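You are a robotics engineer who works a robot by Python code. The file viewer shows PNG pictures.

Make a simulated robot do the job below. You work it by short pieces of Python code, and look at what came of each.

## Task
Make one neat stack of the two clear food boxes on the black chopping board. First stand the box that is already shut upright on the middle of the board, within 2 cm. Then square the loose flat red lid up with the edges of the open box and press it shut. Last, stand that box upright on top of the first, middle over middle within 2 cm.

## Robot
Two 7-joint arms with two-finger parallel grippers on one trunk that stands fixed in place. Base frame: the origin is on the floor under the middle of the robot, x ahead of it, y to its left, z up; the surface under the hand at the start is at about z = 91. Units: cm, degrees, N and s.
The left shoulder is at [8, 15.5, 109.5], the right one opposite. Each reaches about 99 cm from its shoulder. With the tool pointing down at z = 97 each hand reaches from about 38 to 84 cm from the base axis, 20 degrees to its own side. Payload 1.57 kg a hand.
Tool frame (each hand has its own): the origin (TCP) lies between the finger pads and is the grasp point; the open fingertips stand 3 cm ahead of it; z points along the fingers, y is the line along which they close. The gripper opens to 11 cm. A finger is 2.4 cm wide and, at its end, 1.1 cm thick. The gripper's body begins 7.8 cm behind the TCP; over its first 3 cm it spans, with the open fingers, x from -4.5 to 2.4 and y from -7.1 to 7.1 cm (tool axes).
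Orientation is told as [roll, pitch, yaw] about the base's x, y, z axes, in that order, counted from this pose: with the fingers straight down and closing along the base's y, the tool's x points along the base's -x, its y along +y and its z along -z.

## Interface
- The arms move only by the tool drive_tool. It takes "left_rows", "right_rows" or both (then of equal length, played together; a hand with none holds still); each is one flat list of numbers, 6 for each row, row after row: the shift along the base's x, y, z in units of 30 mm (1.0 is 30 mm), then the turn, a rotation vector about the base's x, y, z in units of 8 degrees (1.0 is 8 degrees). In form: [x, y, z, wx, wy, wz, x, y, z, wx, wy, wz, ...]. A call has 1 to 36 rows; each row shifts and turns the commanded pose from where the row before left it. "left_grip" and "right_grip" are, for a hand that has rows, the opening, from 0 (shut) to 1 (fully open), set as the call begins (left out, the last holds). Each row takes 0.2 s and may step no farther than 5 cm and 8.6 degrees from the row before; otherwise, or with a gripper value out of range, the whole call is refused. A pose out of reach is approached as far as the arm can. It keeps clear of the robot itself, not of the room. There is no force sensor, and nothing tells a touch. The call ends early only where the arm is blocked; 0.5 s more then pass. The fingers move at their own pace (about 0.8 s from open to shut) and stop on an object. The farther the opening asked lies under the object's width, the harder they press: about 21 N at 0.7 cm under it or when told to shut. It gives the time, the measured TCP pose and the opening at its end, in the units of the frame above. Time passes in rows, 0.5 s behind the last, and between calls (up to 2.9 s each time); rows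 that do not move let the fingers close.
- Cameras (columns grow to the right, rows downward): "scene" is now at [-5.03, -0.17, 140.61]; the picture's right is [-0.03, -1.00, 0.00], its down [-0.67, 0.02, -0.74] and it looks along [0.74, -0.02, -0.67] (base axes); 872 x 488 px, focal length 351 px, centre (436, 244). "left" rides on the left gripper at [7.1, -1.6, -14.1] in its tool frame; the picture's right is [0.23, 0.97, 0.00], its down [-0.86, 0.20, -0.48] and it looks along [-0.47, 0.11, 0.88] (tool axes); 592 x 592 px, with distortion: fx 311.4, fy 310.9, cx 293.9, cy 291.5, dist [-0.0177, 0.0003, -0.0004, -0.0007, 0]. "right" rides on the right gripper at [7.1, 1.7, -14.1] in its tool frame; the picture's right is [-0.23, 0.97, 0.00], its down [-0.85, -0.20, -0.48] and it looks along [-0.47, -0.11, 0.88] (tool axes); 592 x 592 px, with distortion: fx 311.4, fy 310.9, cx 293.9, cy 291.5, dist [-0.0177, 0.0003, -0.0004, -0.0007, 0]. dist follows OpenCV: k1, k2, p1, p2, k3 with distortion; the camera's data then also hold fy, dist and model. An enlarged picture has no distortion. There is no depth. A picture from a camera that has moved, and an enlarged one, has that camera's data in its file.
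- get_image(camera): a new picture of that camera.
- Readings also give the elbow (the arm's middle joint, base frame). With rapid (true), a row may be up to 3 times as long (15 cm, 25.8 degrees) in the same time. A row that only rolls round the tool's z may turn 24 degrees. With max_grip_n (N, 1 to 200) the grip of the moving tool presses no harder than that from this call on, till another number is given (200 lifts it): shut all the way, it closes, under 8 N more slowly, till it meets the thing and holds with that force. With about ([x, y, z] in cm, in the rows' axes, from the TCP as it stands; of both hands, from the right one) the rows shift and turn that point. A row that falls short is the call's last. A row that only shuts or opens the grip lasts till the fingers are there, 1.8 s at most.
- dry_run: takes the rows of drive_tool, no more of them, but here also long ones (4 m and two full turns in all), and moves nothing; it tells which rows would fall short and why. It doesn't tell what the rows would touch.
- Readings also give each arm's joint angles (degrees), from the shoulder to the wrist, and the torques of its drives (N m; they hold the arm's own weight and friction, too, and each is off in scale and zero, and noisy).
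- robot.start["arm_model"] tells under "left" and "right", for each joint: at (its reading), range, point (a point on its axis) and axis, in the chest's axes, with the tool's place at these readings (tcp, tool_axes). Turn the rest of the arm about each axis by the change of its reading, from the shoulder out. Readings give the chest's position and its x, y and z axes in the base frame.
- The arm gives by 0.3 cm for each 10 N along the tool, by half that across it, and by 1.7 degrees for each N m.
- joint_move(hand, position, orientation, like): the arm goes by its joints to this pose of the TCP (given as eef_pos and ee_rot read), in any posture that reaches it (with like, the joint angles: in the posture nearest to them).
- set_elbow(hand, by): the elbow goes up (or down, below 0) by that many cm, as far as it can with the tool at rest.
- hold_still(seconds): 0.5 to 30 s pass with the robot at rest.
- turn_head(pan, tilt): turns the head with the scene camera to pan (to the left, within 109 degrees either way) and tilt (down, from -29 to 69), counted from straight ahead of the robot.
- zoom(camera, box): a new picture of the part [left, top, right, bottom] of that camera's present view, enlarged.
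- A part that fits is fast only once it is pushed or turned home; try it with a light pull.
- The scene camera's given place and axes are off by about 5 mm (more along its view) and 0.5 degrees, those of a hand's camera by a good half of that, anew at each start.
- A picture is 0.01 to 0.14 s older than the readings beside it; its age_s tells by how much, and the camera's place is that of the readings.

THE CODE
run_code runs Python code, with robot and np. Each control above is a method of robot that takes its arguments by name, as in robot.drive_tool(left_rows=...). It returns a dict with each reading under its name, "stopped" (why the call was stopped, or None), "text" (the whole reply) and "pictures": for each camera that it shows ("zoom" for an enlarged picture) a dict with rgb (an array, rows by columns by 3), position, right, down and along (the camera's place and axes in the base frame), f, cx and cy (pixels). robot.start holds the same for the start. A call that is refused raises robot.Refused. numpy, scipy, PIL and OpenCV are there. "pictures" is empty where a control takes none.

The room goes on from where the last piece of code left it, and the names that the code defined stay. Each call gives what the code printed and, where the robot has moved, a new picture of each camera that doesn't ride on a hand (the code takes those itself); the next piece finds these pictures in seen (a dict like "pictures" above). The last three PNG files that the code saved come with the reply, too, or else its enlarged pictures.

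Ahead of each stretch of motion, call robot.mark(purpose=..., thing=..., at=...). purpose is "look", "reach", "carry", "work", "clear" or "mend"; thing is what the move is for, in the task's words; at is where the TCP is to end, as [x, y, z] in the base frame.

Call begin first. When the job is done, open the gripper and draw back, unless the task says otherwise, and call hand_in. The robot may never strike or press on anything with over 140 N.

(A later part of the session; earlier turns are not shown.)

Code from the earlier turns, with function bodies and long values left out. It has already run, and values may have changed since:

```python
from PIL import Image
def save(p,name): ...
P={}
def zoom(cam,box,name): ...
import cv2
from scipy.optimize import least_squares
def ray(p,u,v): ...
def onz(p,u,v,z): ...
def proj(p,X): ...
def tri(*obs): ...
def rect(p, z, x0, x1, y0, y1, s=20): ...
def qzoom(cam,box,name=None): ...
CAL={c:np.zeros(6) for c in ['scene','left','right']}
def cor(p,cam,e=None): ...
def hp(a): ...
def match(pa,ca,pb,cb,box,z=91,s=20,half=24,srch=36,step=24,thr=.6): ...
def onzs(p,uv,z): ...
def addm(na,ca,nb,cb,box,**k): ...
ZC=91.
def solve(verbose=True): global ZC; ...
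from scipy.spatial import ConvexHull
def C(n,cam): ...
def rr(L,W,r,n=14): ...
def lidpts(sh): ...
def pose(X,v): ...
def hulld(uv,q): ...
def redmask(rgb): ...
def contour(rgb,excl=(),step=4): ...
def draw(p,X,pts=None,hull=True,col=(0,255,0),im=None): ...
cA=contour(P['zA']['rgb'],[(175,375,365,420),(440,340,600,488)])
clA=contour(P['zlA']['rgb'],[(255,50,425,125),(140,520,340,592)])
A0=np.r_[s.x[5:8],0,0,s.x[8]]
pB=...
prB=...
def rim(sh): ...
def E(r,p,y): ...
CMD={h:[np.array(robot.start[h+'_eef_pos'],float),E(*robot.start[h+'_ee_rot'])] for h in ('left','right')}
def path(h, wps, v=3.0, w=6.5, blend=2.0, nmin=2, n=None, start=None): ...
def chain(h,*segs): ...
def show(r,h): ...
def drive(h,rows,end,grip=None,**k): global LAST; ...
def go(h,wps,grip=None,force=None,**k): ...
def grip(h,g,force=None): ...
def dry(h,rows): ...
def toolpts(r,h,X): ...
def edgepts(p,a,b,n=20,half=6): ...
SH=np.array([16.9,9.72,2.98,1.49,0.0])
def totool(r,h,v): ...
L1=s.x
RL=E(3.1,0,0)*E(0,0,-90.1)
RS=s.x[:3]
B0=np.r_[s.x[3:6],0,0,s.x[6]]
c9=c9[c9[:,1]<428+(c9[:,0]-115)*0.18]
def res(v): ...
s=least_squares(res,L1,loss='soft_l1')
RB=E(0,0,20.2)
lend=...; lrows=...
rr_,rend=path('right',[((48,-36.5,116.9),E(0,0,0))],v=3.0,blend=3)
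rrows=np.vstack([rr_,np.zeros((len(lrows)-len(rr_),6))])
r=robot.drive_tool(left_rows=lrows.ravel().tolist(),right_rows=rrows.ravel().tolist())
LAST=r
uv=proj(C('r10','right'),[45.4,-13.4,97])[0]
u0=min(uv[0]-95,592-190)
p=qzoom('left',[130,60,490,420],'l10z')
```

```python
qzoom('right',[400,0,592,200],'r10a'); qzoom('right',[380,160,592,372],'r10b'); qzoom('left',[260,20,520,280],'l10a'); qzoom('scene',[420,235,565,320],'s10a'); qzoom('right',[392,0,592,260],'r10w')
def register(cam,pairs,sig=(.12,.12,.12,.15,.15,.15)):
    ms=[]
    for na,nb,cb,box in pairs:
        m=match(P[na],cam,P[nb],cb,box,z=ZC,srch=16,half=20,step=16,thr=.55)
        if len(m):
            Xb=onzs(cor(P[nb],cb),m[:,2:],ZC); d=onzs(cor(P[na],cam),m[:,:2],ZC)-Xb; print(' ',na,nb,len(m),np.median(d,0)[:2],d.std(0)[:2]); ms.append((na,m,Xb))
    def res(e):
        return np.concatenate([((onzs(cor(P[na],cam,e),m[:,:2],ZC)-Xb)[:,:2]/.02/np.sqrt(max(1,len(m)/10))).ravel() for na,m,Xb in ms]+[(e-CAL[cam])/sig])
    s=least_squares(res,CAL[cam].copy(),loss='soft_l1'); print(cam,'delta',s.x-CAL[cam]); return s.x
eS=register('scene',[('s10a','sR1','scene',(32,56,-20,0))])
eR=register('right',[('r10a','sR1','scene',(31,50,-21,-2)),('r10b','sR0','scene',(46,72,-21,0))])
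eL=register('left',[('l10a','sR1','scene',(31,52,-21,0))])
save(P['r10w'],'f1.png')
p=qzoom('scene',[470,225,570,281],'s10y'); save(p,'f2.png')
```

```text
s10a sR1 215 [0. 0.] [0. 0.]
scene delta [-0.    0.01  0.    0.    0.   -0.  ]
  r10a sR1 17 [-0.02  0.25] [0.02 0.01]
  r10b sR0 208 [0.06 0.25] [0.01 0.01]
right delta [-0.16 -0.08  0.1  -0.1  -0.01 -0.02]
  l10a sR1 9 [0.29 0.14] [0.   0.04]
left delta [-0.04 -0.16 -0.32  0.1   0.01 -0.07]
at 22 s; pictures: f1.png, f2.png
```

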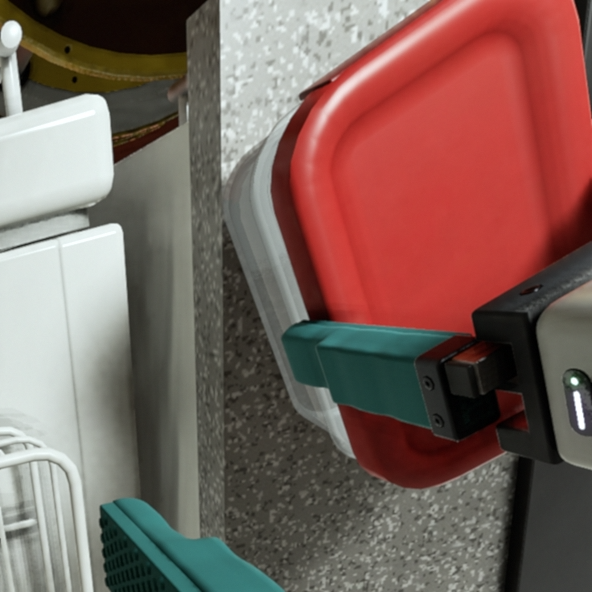

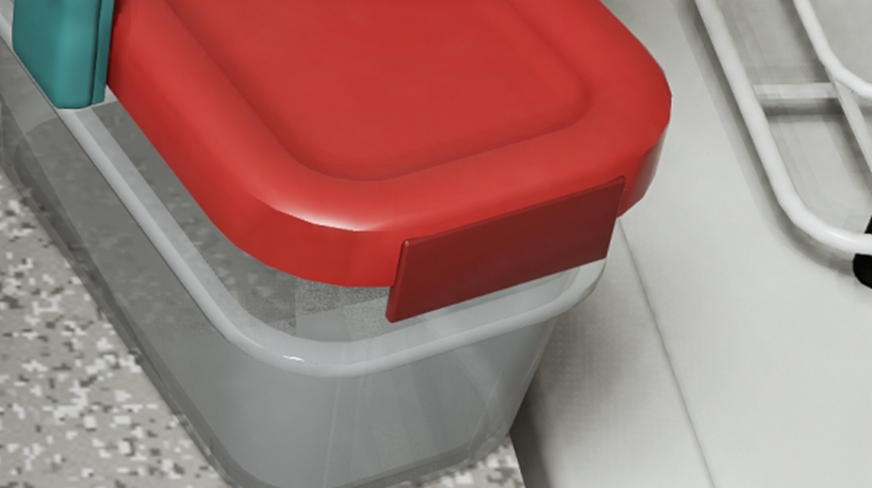

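```python
VS=cor(P['s10z'],'scene',eS); VR=cor(P['r10w'],'right',eR); VL=cor(P['l10z'],'left',eL); VL0=C('l10z','left')
cs=contour(P['s10z']['rgb'],[(228,0,330,250),(455,305,605,375)])
cr=contour(P['r10w']['rgb'],[(295,0,440,105),(315,310,592,462),(470,230,592,330)])
cl=contour(P['l10z']['rgb'],[(245,30,435,100)]); cl=cl[cl[:,1]<428+(cl[:,0]-115)*0.18]
def fitlid(views,v0,sh=None):
    def res(v): return np.concatenate([hulld(proj(p,pose(lidpts(SH if sh is None else sh),v)),c)*w for p,c,w in views])
    s=least_squares(res,v0,loss='soft_l1'); return s.x,np.abs(s.fun).mean()
v0=[45.3,-13.3,100.6,0,0,20]
for nm,vs in [('S+R',[(VS,cs,1),(VR,cr,1)]),('S+L',[(VS,cs,1),(VL,cl,1)]),('S',[(VS,cs,1)]),('L0',[(VL0,cl,1)]),('all',[(VS,cs,1),(VR,cr,1),(VL,cl,.5)])]:
    v,e=fitlid(vs,v0); print(nm,v,round(e,2),totool(LAST,'left',v))
L2=v
Image.fromarray(draw(VS,pose(rim(RS),B0),im=draw(VS,pose(lidpts(SH),L2),cs),col=(255,255,0))).save('f1.png')
Image.fromarray(draw(VR,pose(rim(RS),B0),im=draw(VR,pose(lidpts(SH),L2),cr),col=(255,255,0))).save('f2.png')
Image.fromarray(draw(VL,pose(lidpts(SH),L2),cl)).save('f3.png')
```

```text
S+R [ 45.28 -13.44 100.49  -0.24   1.31  19.89] 3.65 (array([-0.01, -0.15, -1.56]), array([-0.24,  1.01, -0.11]))
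S+L [ 45.16 -13.45 100.55   0.08   0.98  20.03] 1.71 (array([-0.13, -0.12, -1.5 ]), array([0.08, 0.68, 0.03]))
S [ 45.36 -13.53 100.34  -0.44   0.83  20.31] 0.49 (array([ 0.03, -0.27, -1.71]), array([-0.44,  0.53,  0.31]))
L0 [ 45.41 -13.24 100.4   -0.02   0.41  19.93] 2.33 (array([ 0.18, -0.01, -1.65]), array([-0.02,  0.11, -0.07]))
all [ 45.2  -13.44 100.52  -0.22   1.13  20.07] 2.58 (array([-0.09, -0.13, -1.53]), array([-0.22,  0.83,  0.07]))
at 22 s; pictures: f1.png, f2.png, f3.png
```

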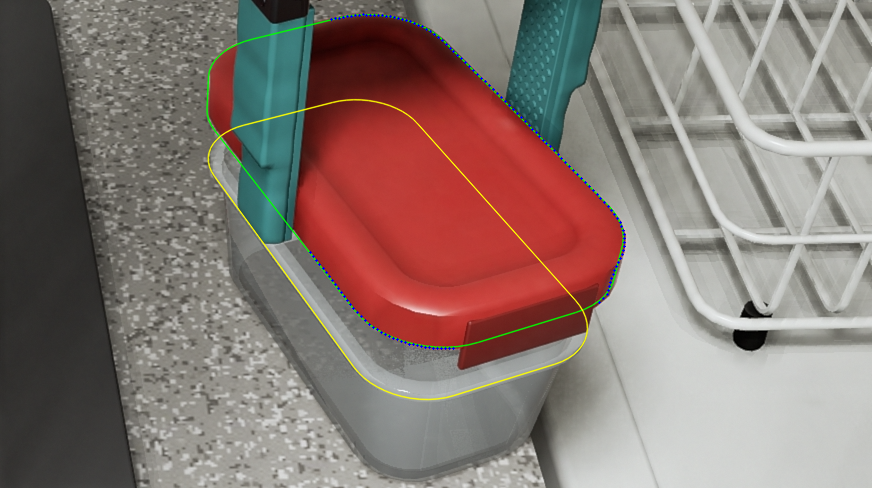

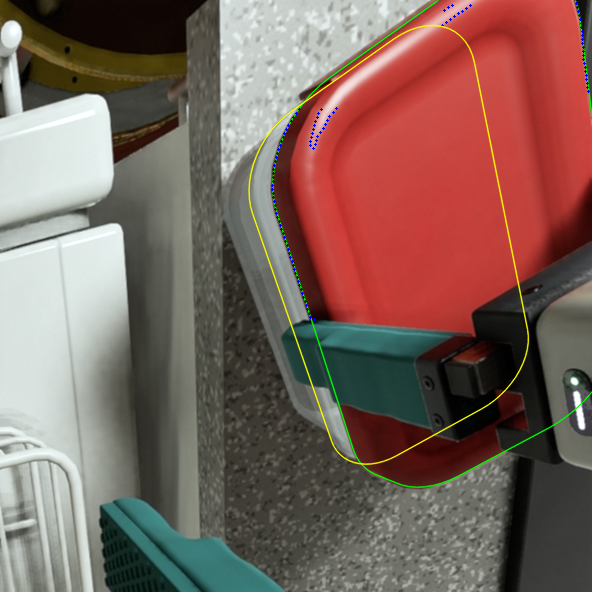

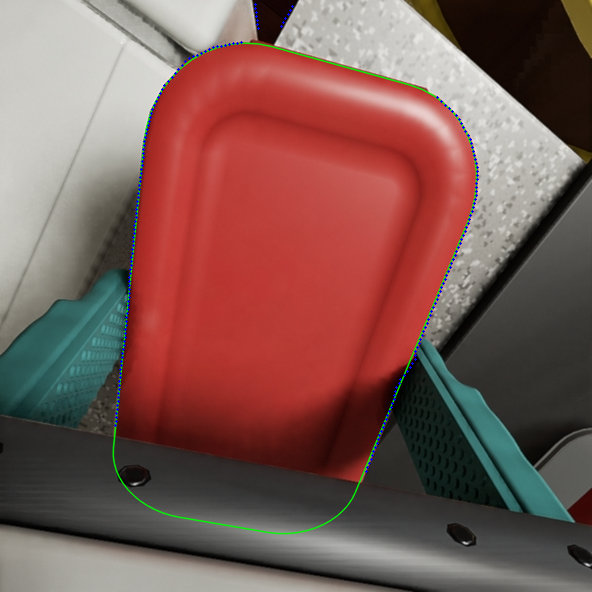

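```python
def allcont(p,v,tol=3.5,excl=(),step=3):
    f=cv2.GaussianBlur(p['rgb'].astype(np.float32),(0,0),.8); s=(f[...,0]-f[...,1:].mean(2))/(f[...,0]+12)
    m=(s>0.33).astype(np.uint8); c=np.vstack([k[::step,0] for k in cv2.findContours(m,cv2.RETR_EXTERNAL,cv2.CHAIN_APPROX_NONE)[0] if len(k)>40]).astype(float)+.5
    H,W=m.shape; k=(c[:,0]>3)&(c[:,1]>3)&(c[:,0]<W-3)&(c[:,1]<H-3)&(np.abs(hulld(proj(p,pose(lidpts(SH),v)),c))<tol)
    for x0,y0,x1,y1 in excl: k&=~((c[:,0]>=x0)&(c[:,0]<=x1)&(c[:,1]>=y0)&(c[:,1]<=y1))
    return c[k]
cs=allcont(VS,L2,excl=[(455,305,605,375)]); cr=allcont(VR,L2,excl=[(295,0,440,105)]); cl=allcont(VL,L2,excl=[(245,0,435,100)])
for nm,vs in [('S+R',[(VS,cs,1),(VR,cr,1)]),('S+L',[(VS,cs,1),(VL,cl,1)]),('S',[(VS,cs,1)]),('all',[(VS,cs,1),(VR,cr,1),(VL,cl,.5)])]:
    v,e=fitlid(vs,L2); print(nm,v,round(e,2),totool(LAST,'left',v))
L2=v
def bead(sh,t):
    L,W,r=sh; out=[]
    for a in np.linspace(-np.pi/2,np.pi/2,7):
        o=t*(1-np.cos(a)); b=rr(L-2*o,W-2*o,r-o); out.append(np.c_[b,np.full(len(b),t*np.sin(a))])
    return np.vstack(out)
def hulledges(p,X,keep,half=5,n=160,mingrad=2.0):
    uv=proj(p,X); h=uv[ConvexHull(uv).vertices]; h=np.vstack([h,h[:1]]); d=np.r_[0,np.cumsum(np.linalg.norm(np.diff(h,axis=0),axis=1))]
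    f=lambda t: np.c_[np.interp(t%d[-1],d,h[:,0]),np.interp(t%d[-1],d,h[:,1])]
    g=cv2.GaussianBlur(p['rgb'].astype(np.float32).mean(2),(0,0),.7); ss=np.arange(-half,half+.01,.25); out=[]
    for t in np.linspace(0,d[-1],n,endpoint=False):
        ts=t+np.arange(-12,13.); c=f(ts); tt=f(ts+1)-f(ts-1); tt/=np.linalg.norm(tt,axis=1)[:,None]; nn=np.c_[tt[:,1],-tt[:,0]]
        if not keep(*c[12]): continue
        q=(c[:,None]+ss[None,:,None]*nn[:,None]-.5).astype(np.float32); pr=cv2.remap(g,q[...,0],q[...,1],cv2.INTER_LINEAR).mean(0)
        gr=np.abs(np.gradient(cv2.GaussianBlur(pr[None],(0,0),2)[0]))*4; k=gr.argmax()
        if gr[k]>mingrad and 0<k<len(ss)-1: out.append(c[12]+ss[k]*nn[12])
    return np.array(out)
VY=cor(P['s10y'],'scene',eS); VRz=cor(P['r10z'],'right',eR)
vb=np.r_[RS,B0[:3],B0[5],0.12]
RV=[(C('zB','scene'),lambda u,v:True),(C('zrB','right'),lambda u,v:True),(VY,lambda u,v:(v>110 and u<400 and v>100+u*0.4) or (v>270 and u>400)),(VS,lambda u,v:(u<238 and v>140) or (v>250 and v>u-40 and u<400) or v>345),(VRz,lambda u,v:(u<200 and 110<v<360) or (v>485 and u<285))]
for it in range(3):
    X=pose(bead(vb[:3],vb[7]),np.r_[vb[3:6],0,0,vb[6]]); EP=[hulledges(p,X,k,half=5 if it==0 else 4) for p,k in RV]
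    def res(v):
        X=pose(bead(v[:3],v[7]),np.r_[v[3:6],0,0,v[6]]); return np.concatenate([hulld(proj(p,X),e) for (p,k),e in zip(RV,EP)]+[[(v[7]-.15)/.02]])
    s=least_squares(res,vb,loss='soft_l1',f_scale=.7); vb=s.x; print(vb,np.abs(s.fun).mean(),[len(e) for e in EP])
X=pose(bead(vb[:3],vb[7]),np.r_[vb[3:6],0,0,vb[6]])
for i,n in zip((0,1,4),('f1','f2','f3')): Image.fromarray(draw(RV[i][0],X,EP[i])).save(n+'.png')
```

```text
S+R [ 45.17 -13.48 100.54  -0.09   0.97  19.89] 0.58 (array([-0.13, -0.15, -1.51]), array([-0.09,  0.67, -0.11]))
S+L [ 45.17 -13.46 100.56   0.16   0.95  19.92] 0.76 (array([-0.12, -0.13, -1.49]), array([ 0.16,  0.65, -0.08]))
S [ 45.28 -13.53 100.43  -0.13   0.73  20.09] 0.53 (array([-0.05, -0.23, -1.62]), array([-0.13,  0.43,  0.09]))
all [ 45.17 -13.47 100.54  -0.04   0.95  19.92] 0.55 (array([-0.13, -0.14, -1.51]), array([-0.04,  0.65, -0.08]))
[ 16.26   9.03   2.59  45.23 -13.38  96.37  20.27   0.44] 0.9533771620535221 [160, 160, 62, 74, 36]
[ 16.25   9.03   2.61  45.23 -13.38  96.39  20.27   0.49] 0.8032037467101126 [160, 157, 62, 74, 35]
[ 16.25   9.03   2.61  45.23 -13.38  96.39  20.26   0.51] 0.777453794926371 [160, 157, 62, 75, 35]
at 22 s; pictures: f1.png, f2.png, f3.png
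```

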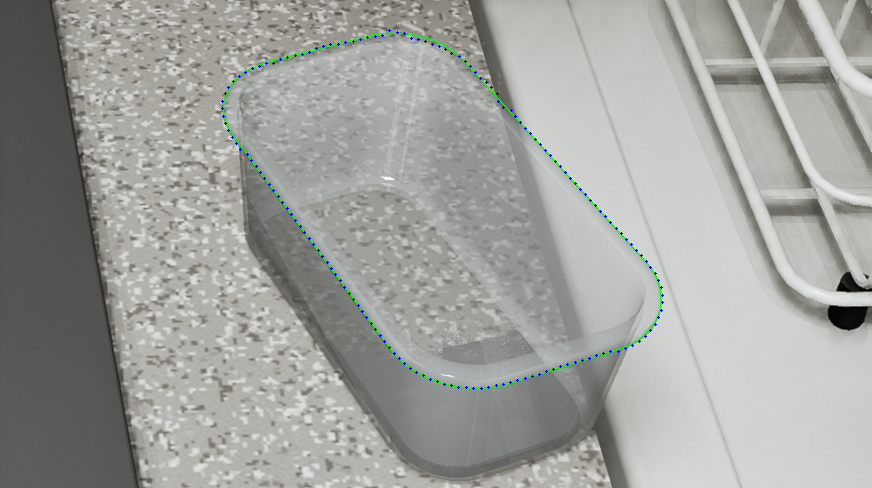

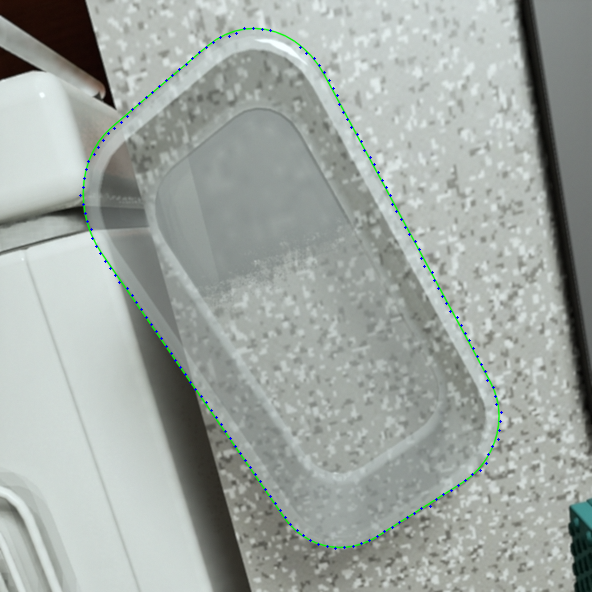

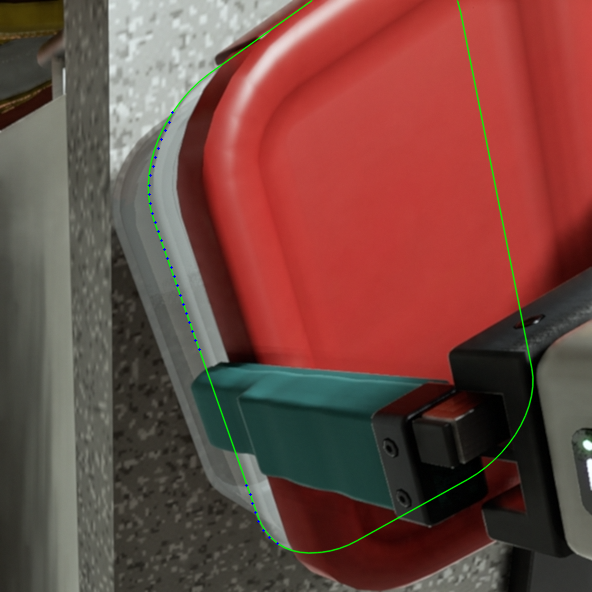

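```python
RB=E(0,-0.85,20.5)
r=go('left',[((45.58,-13.22,99.95),RB)],v=0.8,blend=0.4)
def views(tag,v0):
    qzoom('scene',[430,190,590,285],'s'+tag); qzoom('right',[392,0,592,260],'r'+tag); qzoom('left',[130,60,490,420],'l'+tag)
    vs=cor(P['s'+tag],'scene',eS); vr=cor(P['r'+tag],'right',eR); vl=cor(P['l'+tag],'left',eL); v=np.array(v0,float)
    for tol in (10,5,3):
        def ex(p):
            uv=proj(p,pose(np.array([[-8.6,y,z] for y in(-2.6,2.6) for z in (-.2,-2.45)]),v)); return [(uv[:,0].min()-4,uv[:,1].min()-4,uv[:,0].max()+4,uv[:,1].max()+4)]
        a=allcont(vs,v,tol,ex(vs)); b=allcont(vr,v,tol,ex(vr))
        v,e=fitlid([(vs,a,1),(vr,b,1)],v)
    print(tag,'lid',v,round(e,2),'in tool',totool(LAST,'left',v))
    X=pose(bead(vb[:3],.2),np.r_[vb[3:6],0,0,vb[6]])
    Image.fromarray(draw(vs,X,im=draw(vs,pose(lidpts(SH),v)),col=(255,255,0))).save('f1.png')
    save(P['r'+tag],'f2.png'); save(qzoom('scene',[470,230,570,286],'y'+tag),'f3.png')
    return v
L3=views('11',[45.27,-13.38,98.5,0,0,20.2])
```

```text
t 23.0 stopped None left [45.4, -13.27, 99.94] [0.2, -0.6, 20.6] w 9.72 | cmd [ 45.58 -13.22  99.95] [ 0.   -0.85 20.5 ]
   q [-36.0, 27.6, 5.0, 109.7, -13.3, 49.3, 70.3] tau [-1.72, -18.41, 1.0, -7.3, -0.04, 0.01, 0.0] elbow [24.98, 7.99, 144.05]
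11 lid [ 45.27 -13.34  98.45   0.22  -0.02  20.48] 0.64 in tool (array([-0.16, -0.03, -1.49]), array([ 0.01,  0.58, -0.12]))
at 23 s; pictures: scene, f1.png, f2.png, f3.png
```

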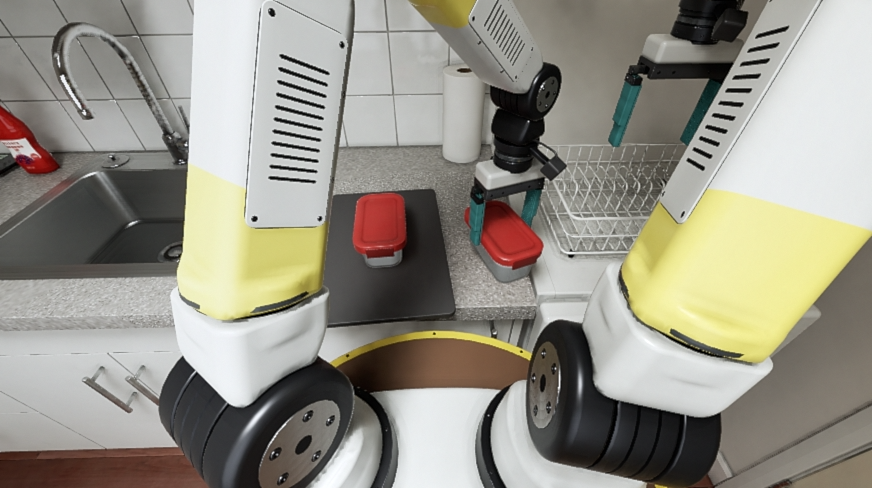

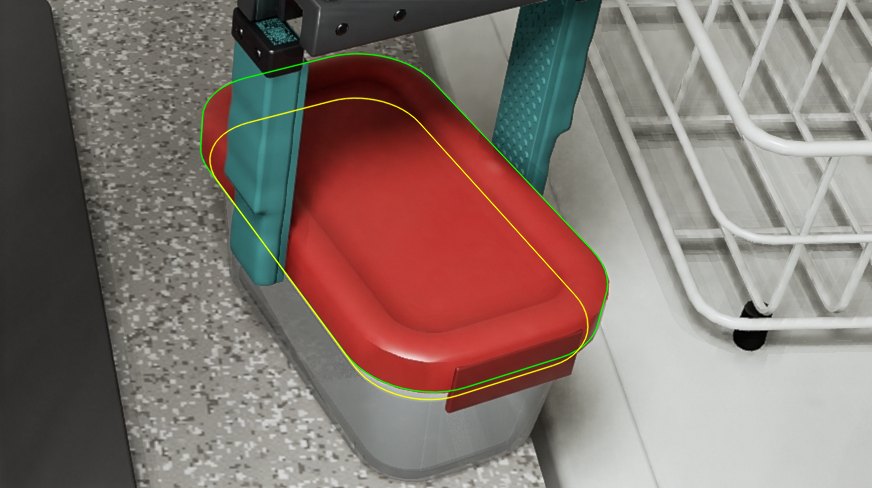

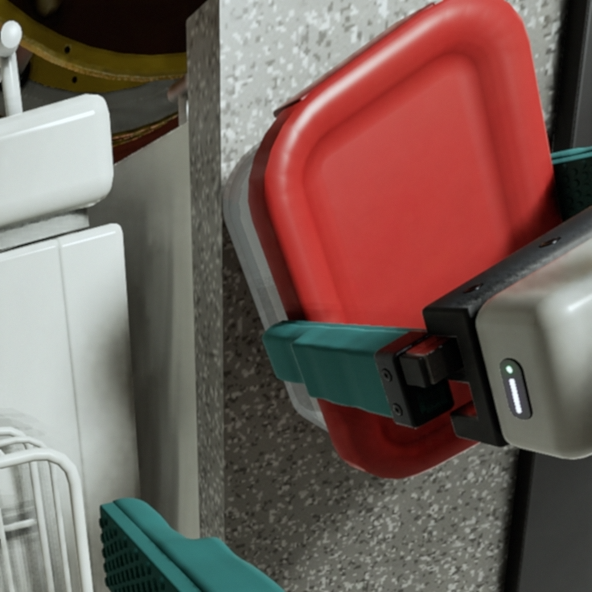

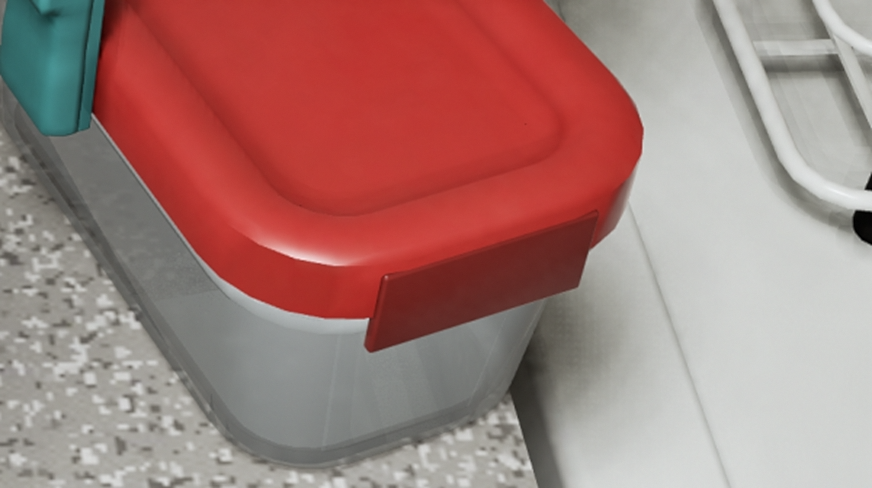

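```python
v,e=fitlid([(C('zA','scene'),cA,1),(C('zlA','left'),clA,1)],A0); print('A at the start',v,e)
robot.mark(purpose='work',thing='press the red lid shut on the open box',at=[45.4,-13.3,98.4])
r=go('left',[((45.58,-13.25,97.85),E(-0.1,-0.85,20.35))],v=0.4,blend=0.2)
L4=views('12',[45.27,-13.38,97.3,0,0,20.2])
```

```text
A at the start [55.49 38.03 97.13  0.13  0.08 -0.31] 0.3514953645187738
t 24.8 stopped None left [45.46, -13.32, 98.84] [0.4, -1.0, 20.6] w 9.74 | cmd [ 45.58 -13.25  97.85] [-0.1  -0.85 20.35]
   q [-36.2, 28.8, 4.5, 109.9, -13.8, 47.9, 70.7] tau [-0.4, -6.56, -0.72, -1.59, -0.04, -1.35, -0.09] elbow [25.62, 7.53, 143.96]
12 lid [ 45.42 -13.38  97.66   1.21   4.02  20.31] 0.52 in tool (array([-0.07, -0.05, -1.18]), array([ 0.8 ,  5.02, -0.32]))
at 25 s; pictures: scene, f1.png, f2.png, f3.png
```

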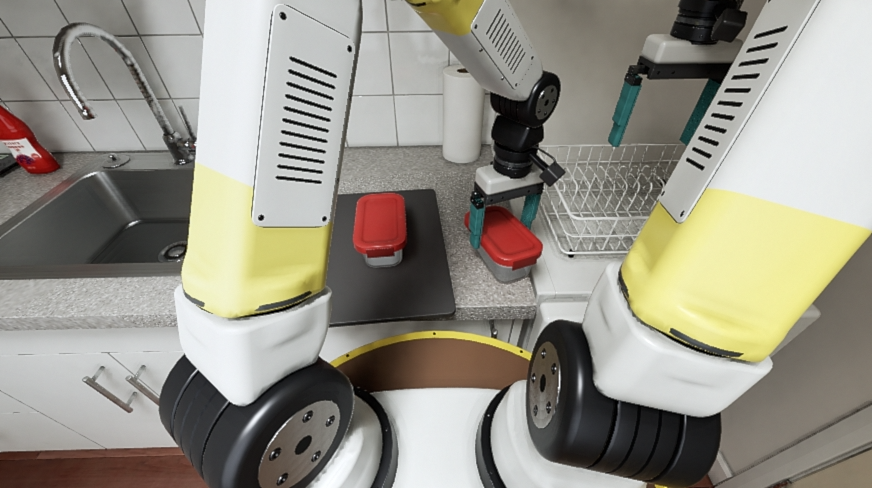

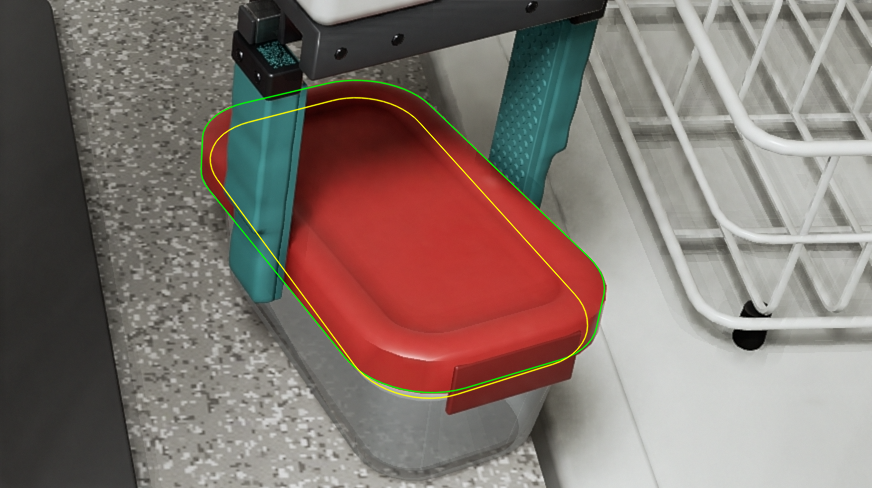

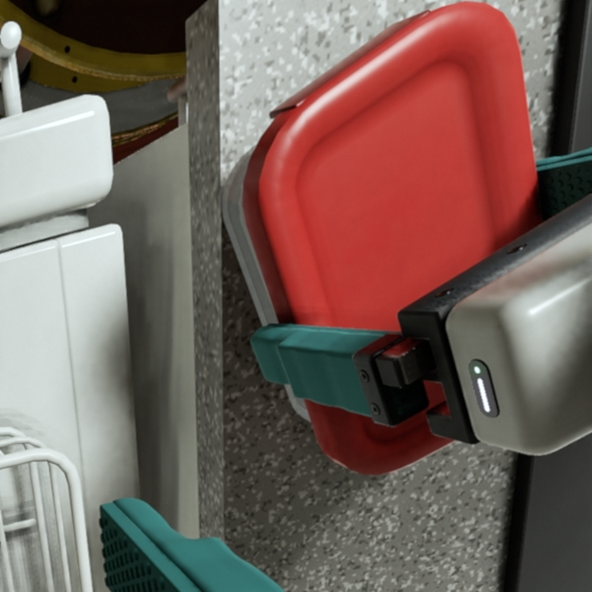

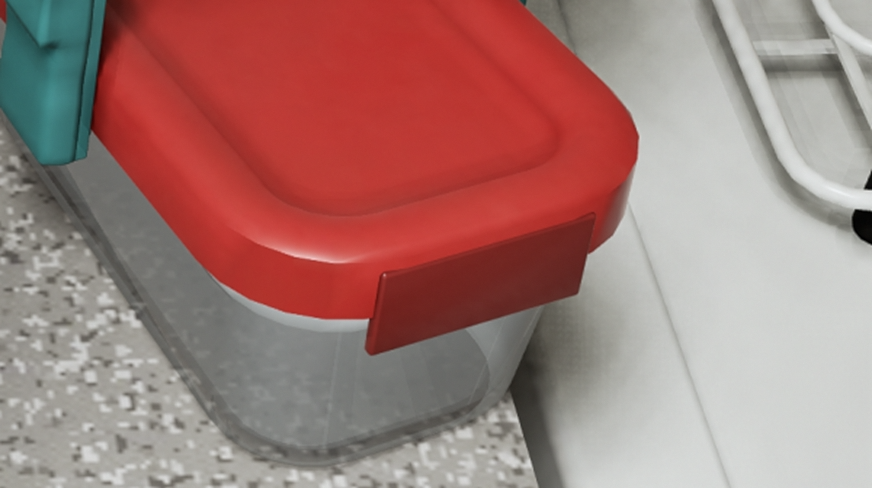

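```python
ax=np.array([np.cos(np.radians(20.3)),np.sin(np.radians(20.3)),0])
robot.mark(purpose='mend',thing='the red lid, its near edge caught on the rim',at=[45.15,-13.4,98.95])
p0=np.array([45.58,-13.25,98.95])
r=go('left',[(p0,None),(p0-0.32*ax,None)],v=0.35,blend=0.1)
L5=views('13',[45.2,-13.45,97.7,1,4,20.2])
```

```text
t 26.0 stopped None left [45.17, -13.36, 98.91] [0.1, -1.2, 20.4] w 9.7 | cmd [ 45.28 -13.36  98.95] [-0.1  -0.85 20.35]
   q [-36.6, 28.2, 4.6, 110.8, -13.9, 47.3, 71.1] tau [-2.64, -17.63, 1.34, -5.91, 0.32, 0.17, -0.04] elbow [25.5, 7.81, 143.96]
13 lid [ 45.11 -13.49  97.7    0.86   3.88  20.19] 0.54 in tool (array([-0.13, -0.1 , -1.2 ]), array([ 0.75,  5.08, -0.21]))
at 26 s; pictures: scene, f1.png, f2.png, f3.png
```

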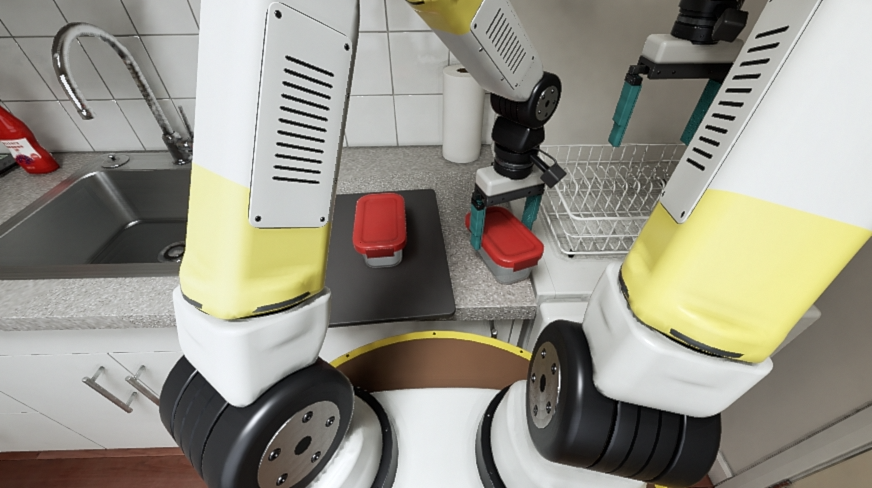

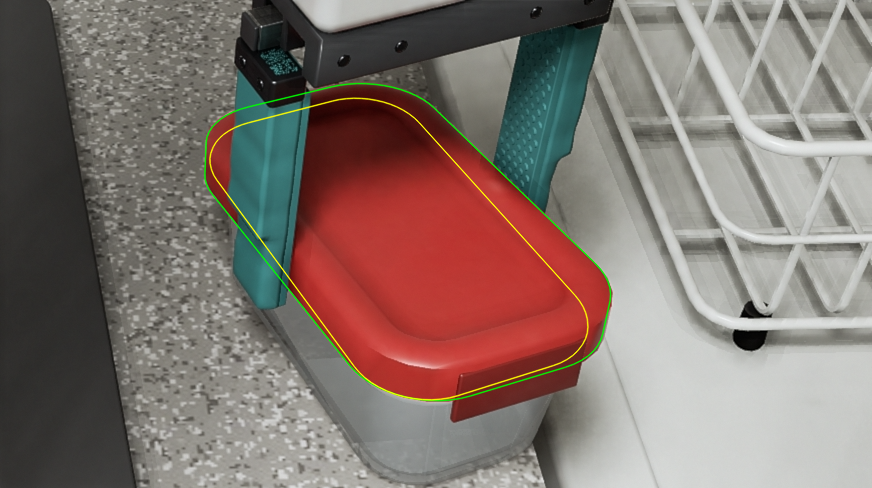

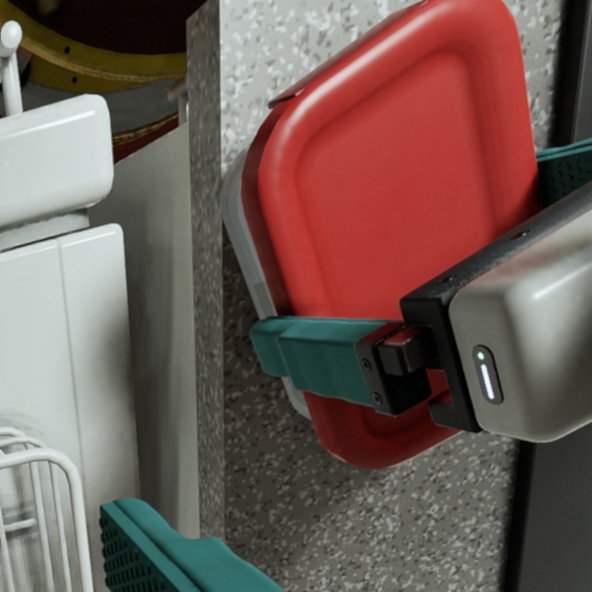

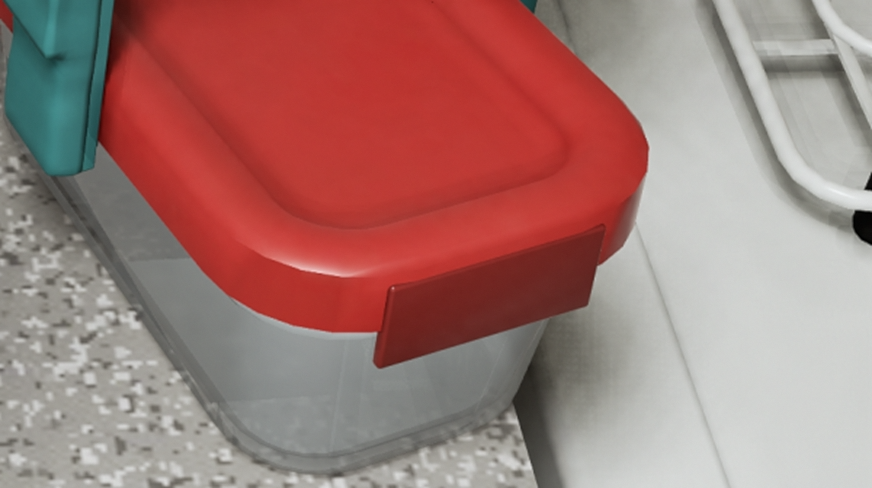

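```python
robot.mark(purpose='work',thing='press the red lid shut on the open box',at=[45.0,-13.4,98.3])
p1=CMD['left'][0]-0.12*ax; RB=E(-0.6,-4.7,20.35)
r=go('left',[((p1[0],p1[1],98.35),RB),((p1[0],p1[1],97.8),None)],v=0.3,w=1.5,blend=0.1)
L6=views('14',[45.05,-13.5,97.2,0,0,20.2])
```

```text
t 27.4 stopped None left [45.02, -13.45, 98.37] [-1.1, -4.6, 20.5] w 9.7 | cmd [ 45.17 -13.4   97.8 ] [-0.6  -4.7  20.35]
   q [-39.4, 27.6, 2.8, 113.3, -17.2, 43.4, 75.0] tau [-1.37, -8.92, 0.15, -3.64, 0.11, -0.62, -0.09] elbow [24.38, 7.16, 143.94]
14 lid [ 44.99 -13.55  97.18  -0.1    0.39  20.22] 0.56 in tool (array([-0.15, -0.06, -1.18]), array([ 0.98,  4.99, -0.18]))
at 27 s; pictures: scene, f1.png, f2.png, f3.png
```

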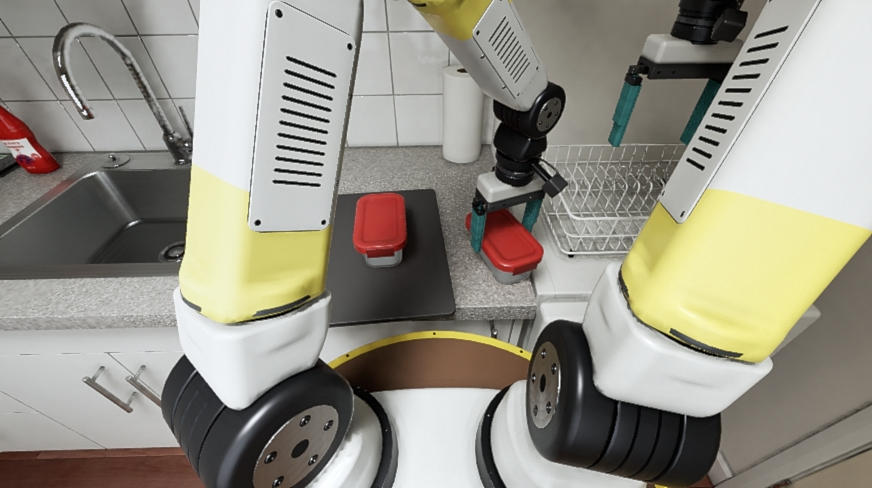

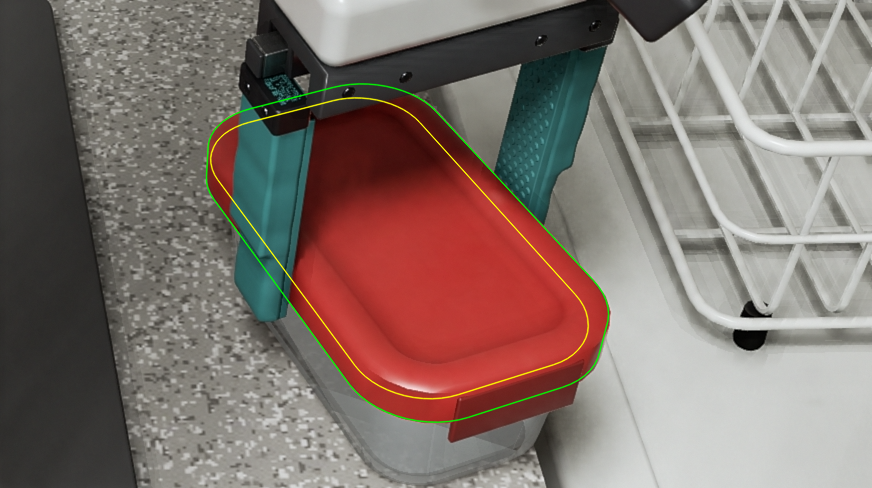

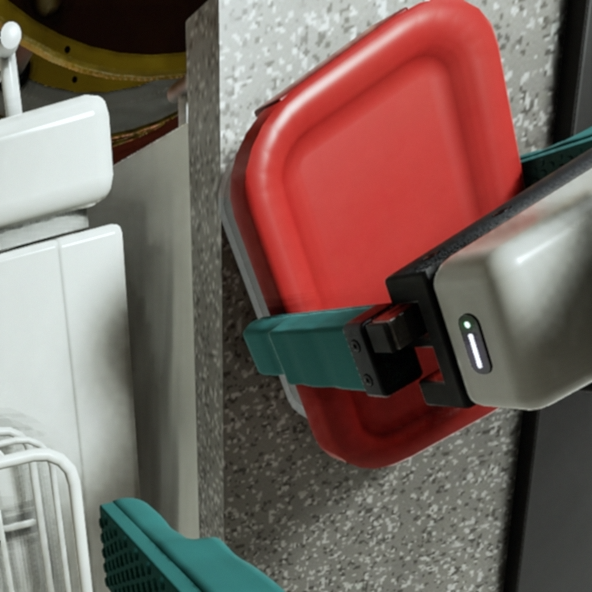

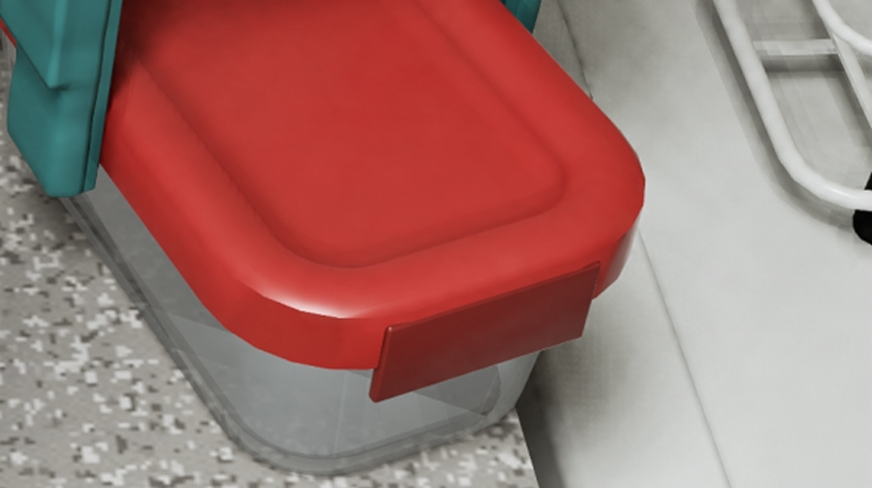

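```python
r=go('left',[((p1[0],p1[1],96.9),None)],v=0.3,blend=0.1)
L7=views('15',L6)
```

```text
t 28.6 stopped None left [45.05, -13.42, 97.91] [-0.5, -4.7, 20.5] w 9.72 | cmd [ 45.17 -13.4   96.9 ] [-0.6  -4.7  20.35]
   q [-39.7, 28.4, 2.5, 113.1, -17.6, 43.3, 75.3] tau [-1.24, -5.96, 0.56, -0.61, 0.52, -0.73, -0.08] elbow [24.92, 6.8, 143.83]
15 lid [ 45.01 -13.56  97.18  -0.29   0.32  20.2 ] 0.55 in tool (array([-0.15, -0.11, -0.72]), array([ 0.18,  5.03, -0.26]))
at 29 s; pictures: scene, f1.png, f2.png, f3.png
```

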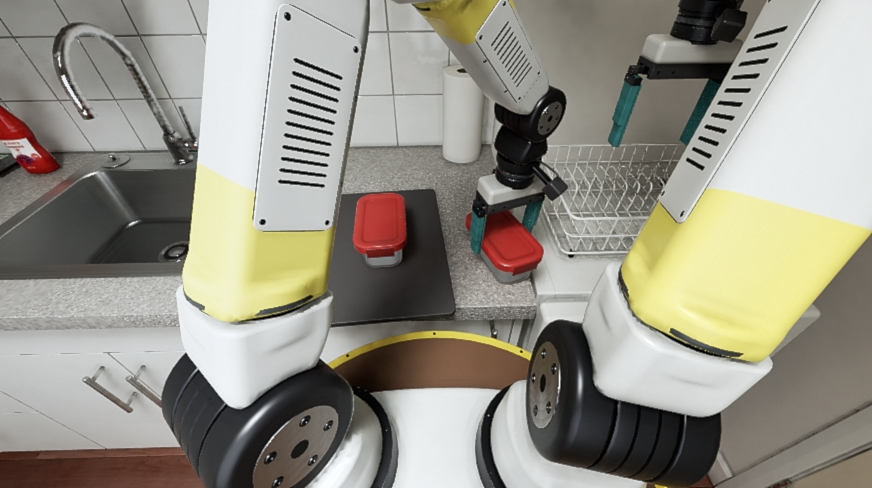

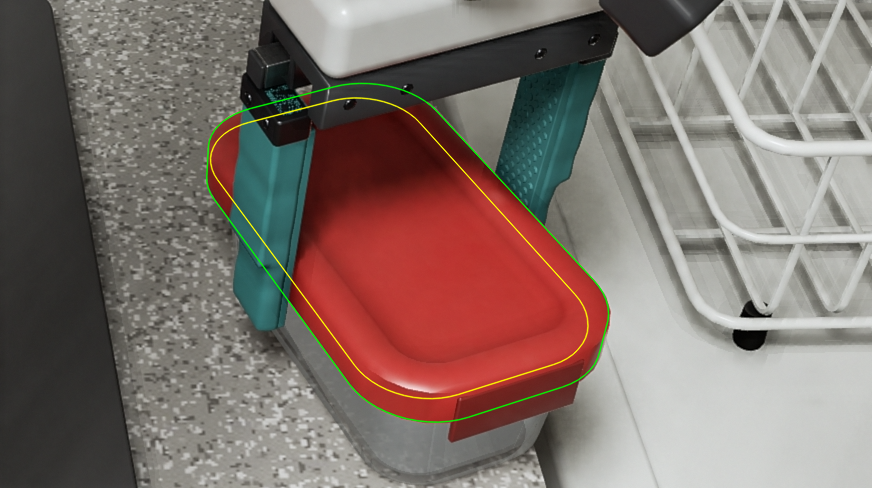

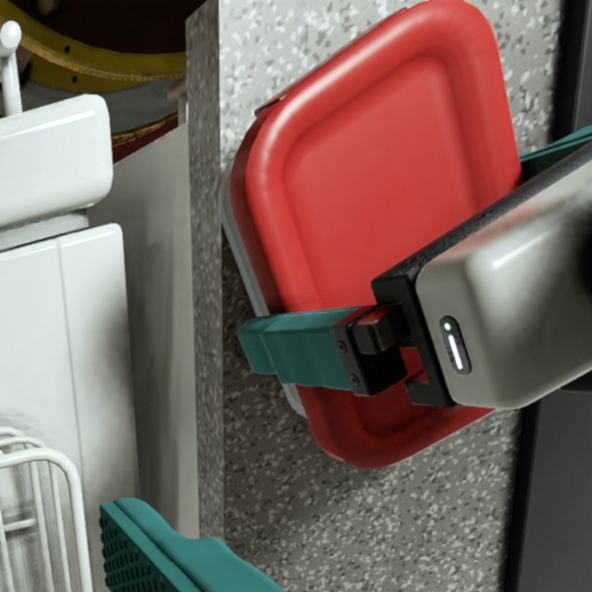

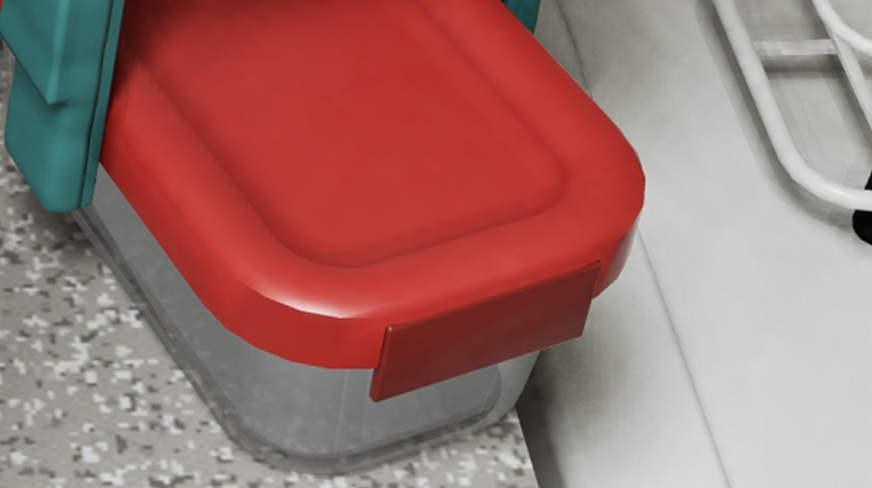

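```python
robot.mark(purpose='work',thing='check the red lid with a light pull',at=[45.05,-13.4,99.3])
r=go('left',[((p1[0],p1[1],99.3),None)],v=0.6,blend=0.2)
L8=views('16',np.r_[L7[:2],98.55,L7[3:]])
```

```text
t 29.8 stopped None left [45.1, -13.42, 99.31] [-0.6, -4.3, 20.6] w 9.71 | cmd [ 45.17 -13.4   99.3 ] [-0.6  -4.7  20.35]
   q [-39.3, 26.9, 2.9, 112.6, -16.7, 45.2, 74.4] tau [-2.11, -17.96, 0.91, -7.32, -0.06, 0.03, -0.07] elbow [24.36, 7.37, 144.45]
16 lid [ 45.01 -13.5   98.58  -0.31   0.63  20.19] 0.65 in tool (array([-0.16, -0.03, -0.72]), array([ 0.27,  4.94, -0.36]))
at 30 s; pictures: scene, f1.png, f2.png, f3.png
```

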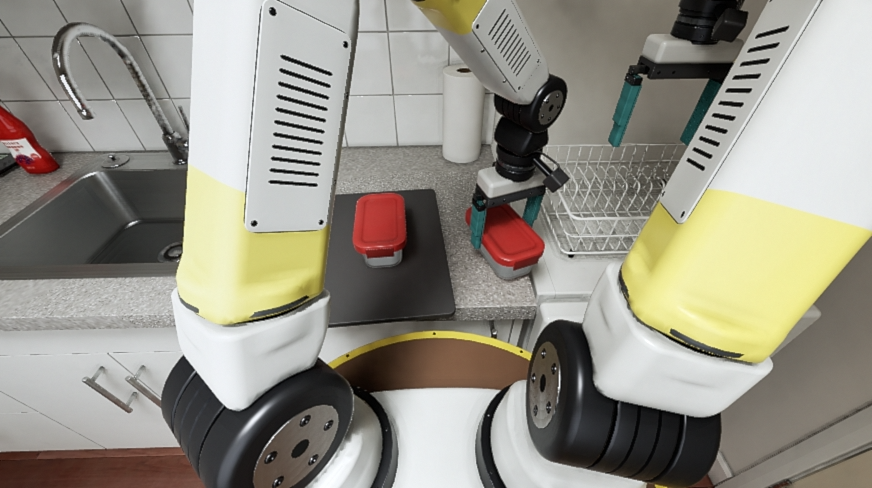

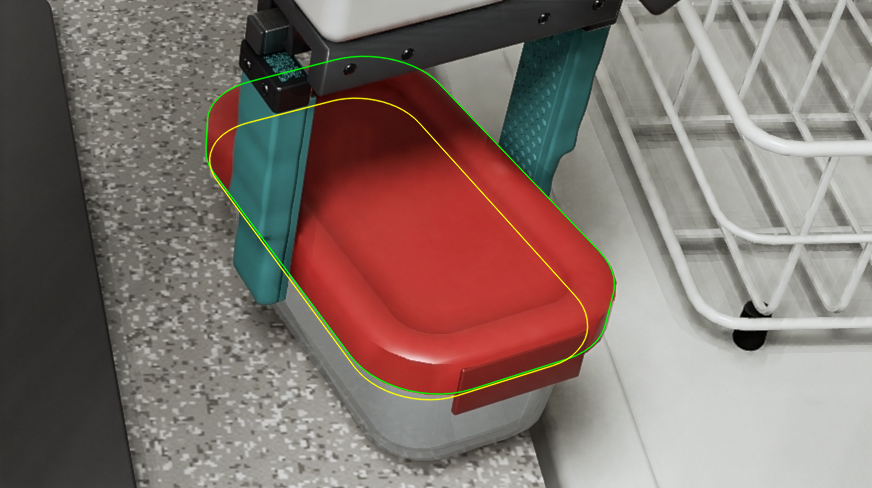

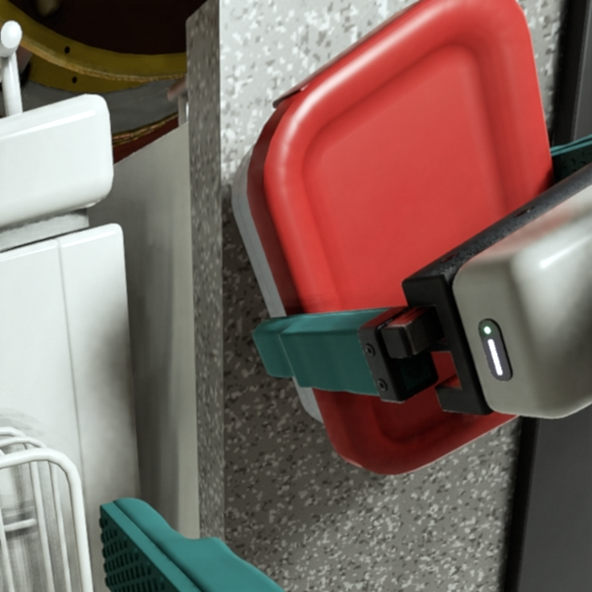

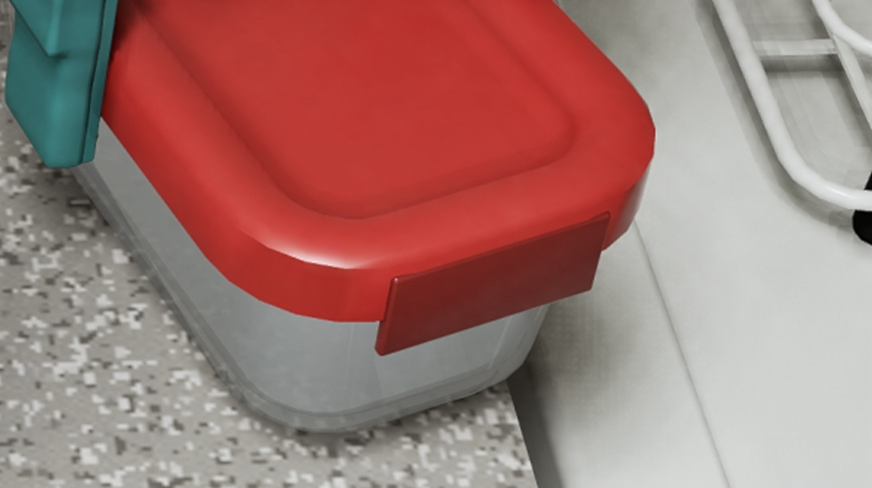

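```python
pa=qzoom('scene',[310,188,455,270],'sA'); VA=cor(pa,'scene',eS)
v=np.array([49.1,10.1,98.25,0,0,4.4])
for tol in (10,5,3):
    uv=proj(VA,pose(np.array([[-8.6,y,z] for y in(-2.6,2.6) for z in (-.2,-2.45)]),v)); a=allcont(VA,v,tol,[(uv[:,0].min()-4,uv[:,1].min()-4,uv[:,0].max()+4,uv[:,1].max()+4)])
    s=least_squares(lambda w: hulld(proj(VA,pose(lidpts(SH),np.r_[w[:2],98.25,0,0,w[2]])),a),[v[0],v[1],v[5]],loss='soft_l1'); v=np.r_[s.x[:2],98.25,0,0,s.x[2]]
A1=v; print('A on board',A1,np.abs(s.fun).mean(), fitlid([(VA,a,1)],A1))
# foot outline of A (at the start), carried over to B
A00,_=fitlid([(C('zA','scene'),cA,1),(C('zlA','left'),clA,1)],A0)
foot=np.array([(262,461),(290,471),(350,471),(400,466),(440,450),(465,425),(500,350),(553,245)],float)
def footpts(w): b=rr(*w[:3]); return np.c_[b,np.full(len(b),-6.5)]
s=least_squares(lambda w: hulld(proj(C('zA','scene'),pose(footpts(w),A00)),foot),[14,7,2]); FT=s.x; print(FT,np.abs(s.fun).mean())
Image.fromarray(draw(VA,pose(footpts(FT),A1),im=draw(VA,pose(lidpts(SH),A1)),col=(255,255,0))).save('f1.png')
for n,L,f in (('y15',L7,'f2'),('y16',L8,'f3')):
    V=cor(P[n],'scene',eS); Image.fromarray(draw(V,pose(footpts(FT),L),im=draw(V,pose(lidpts(SH),L)),col=(255,255,0))).save(f+'.png')
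```

```text
A on board [49.22  9.99 98.25  0.    0.    3.97] 0.909992086393003 (array([48.95,  9.94, 98.44, -0.29, -0.19,  4.13]), np.float64(0.536171144670644))
[14.07  6.89  1.91] 1.2729678817552887
at 30 s; pictures: f1.png, f2.png, f3.png
```

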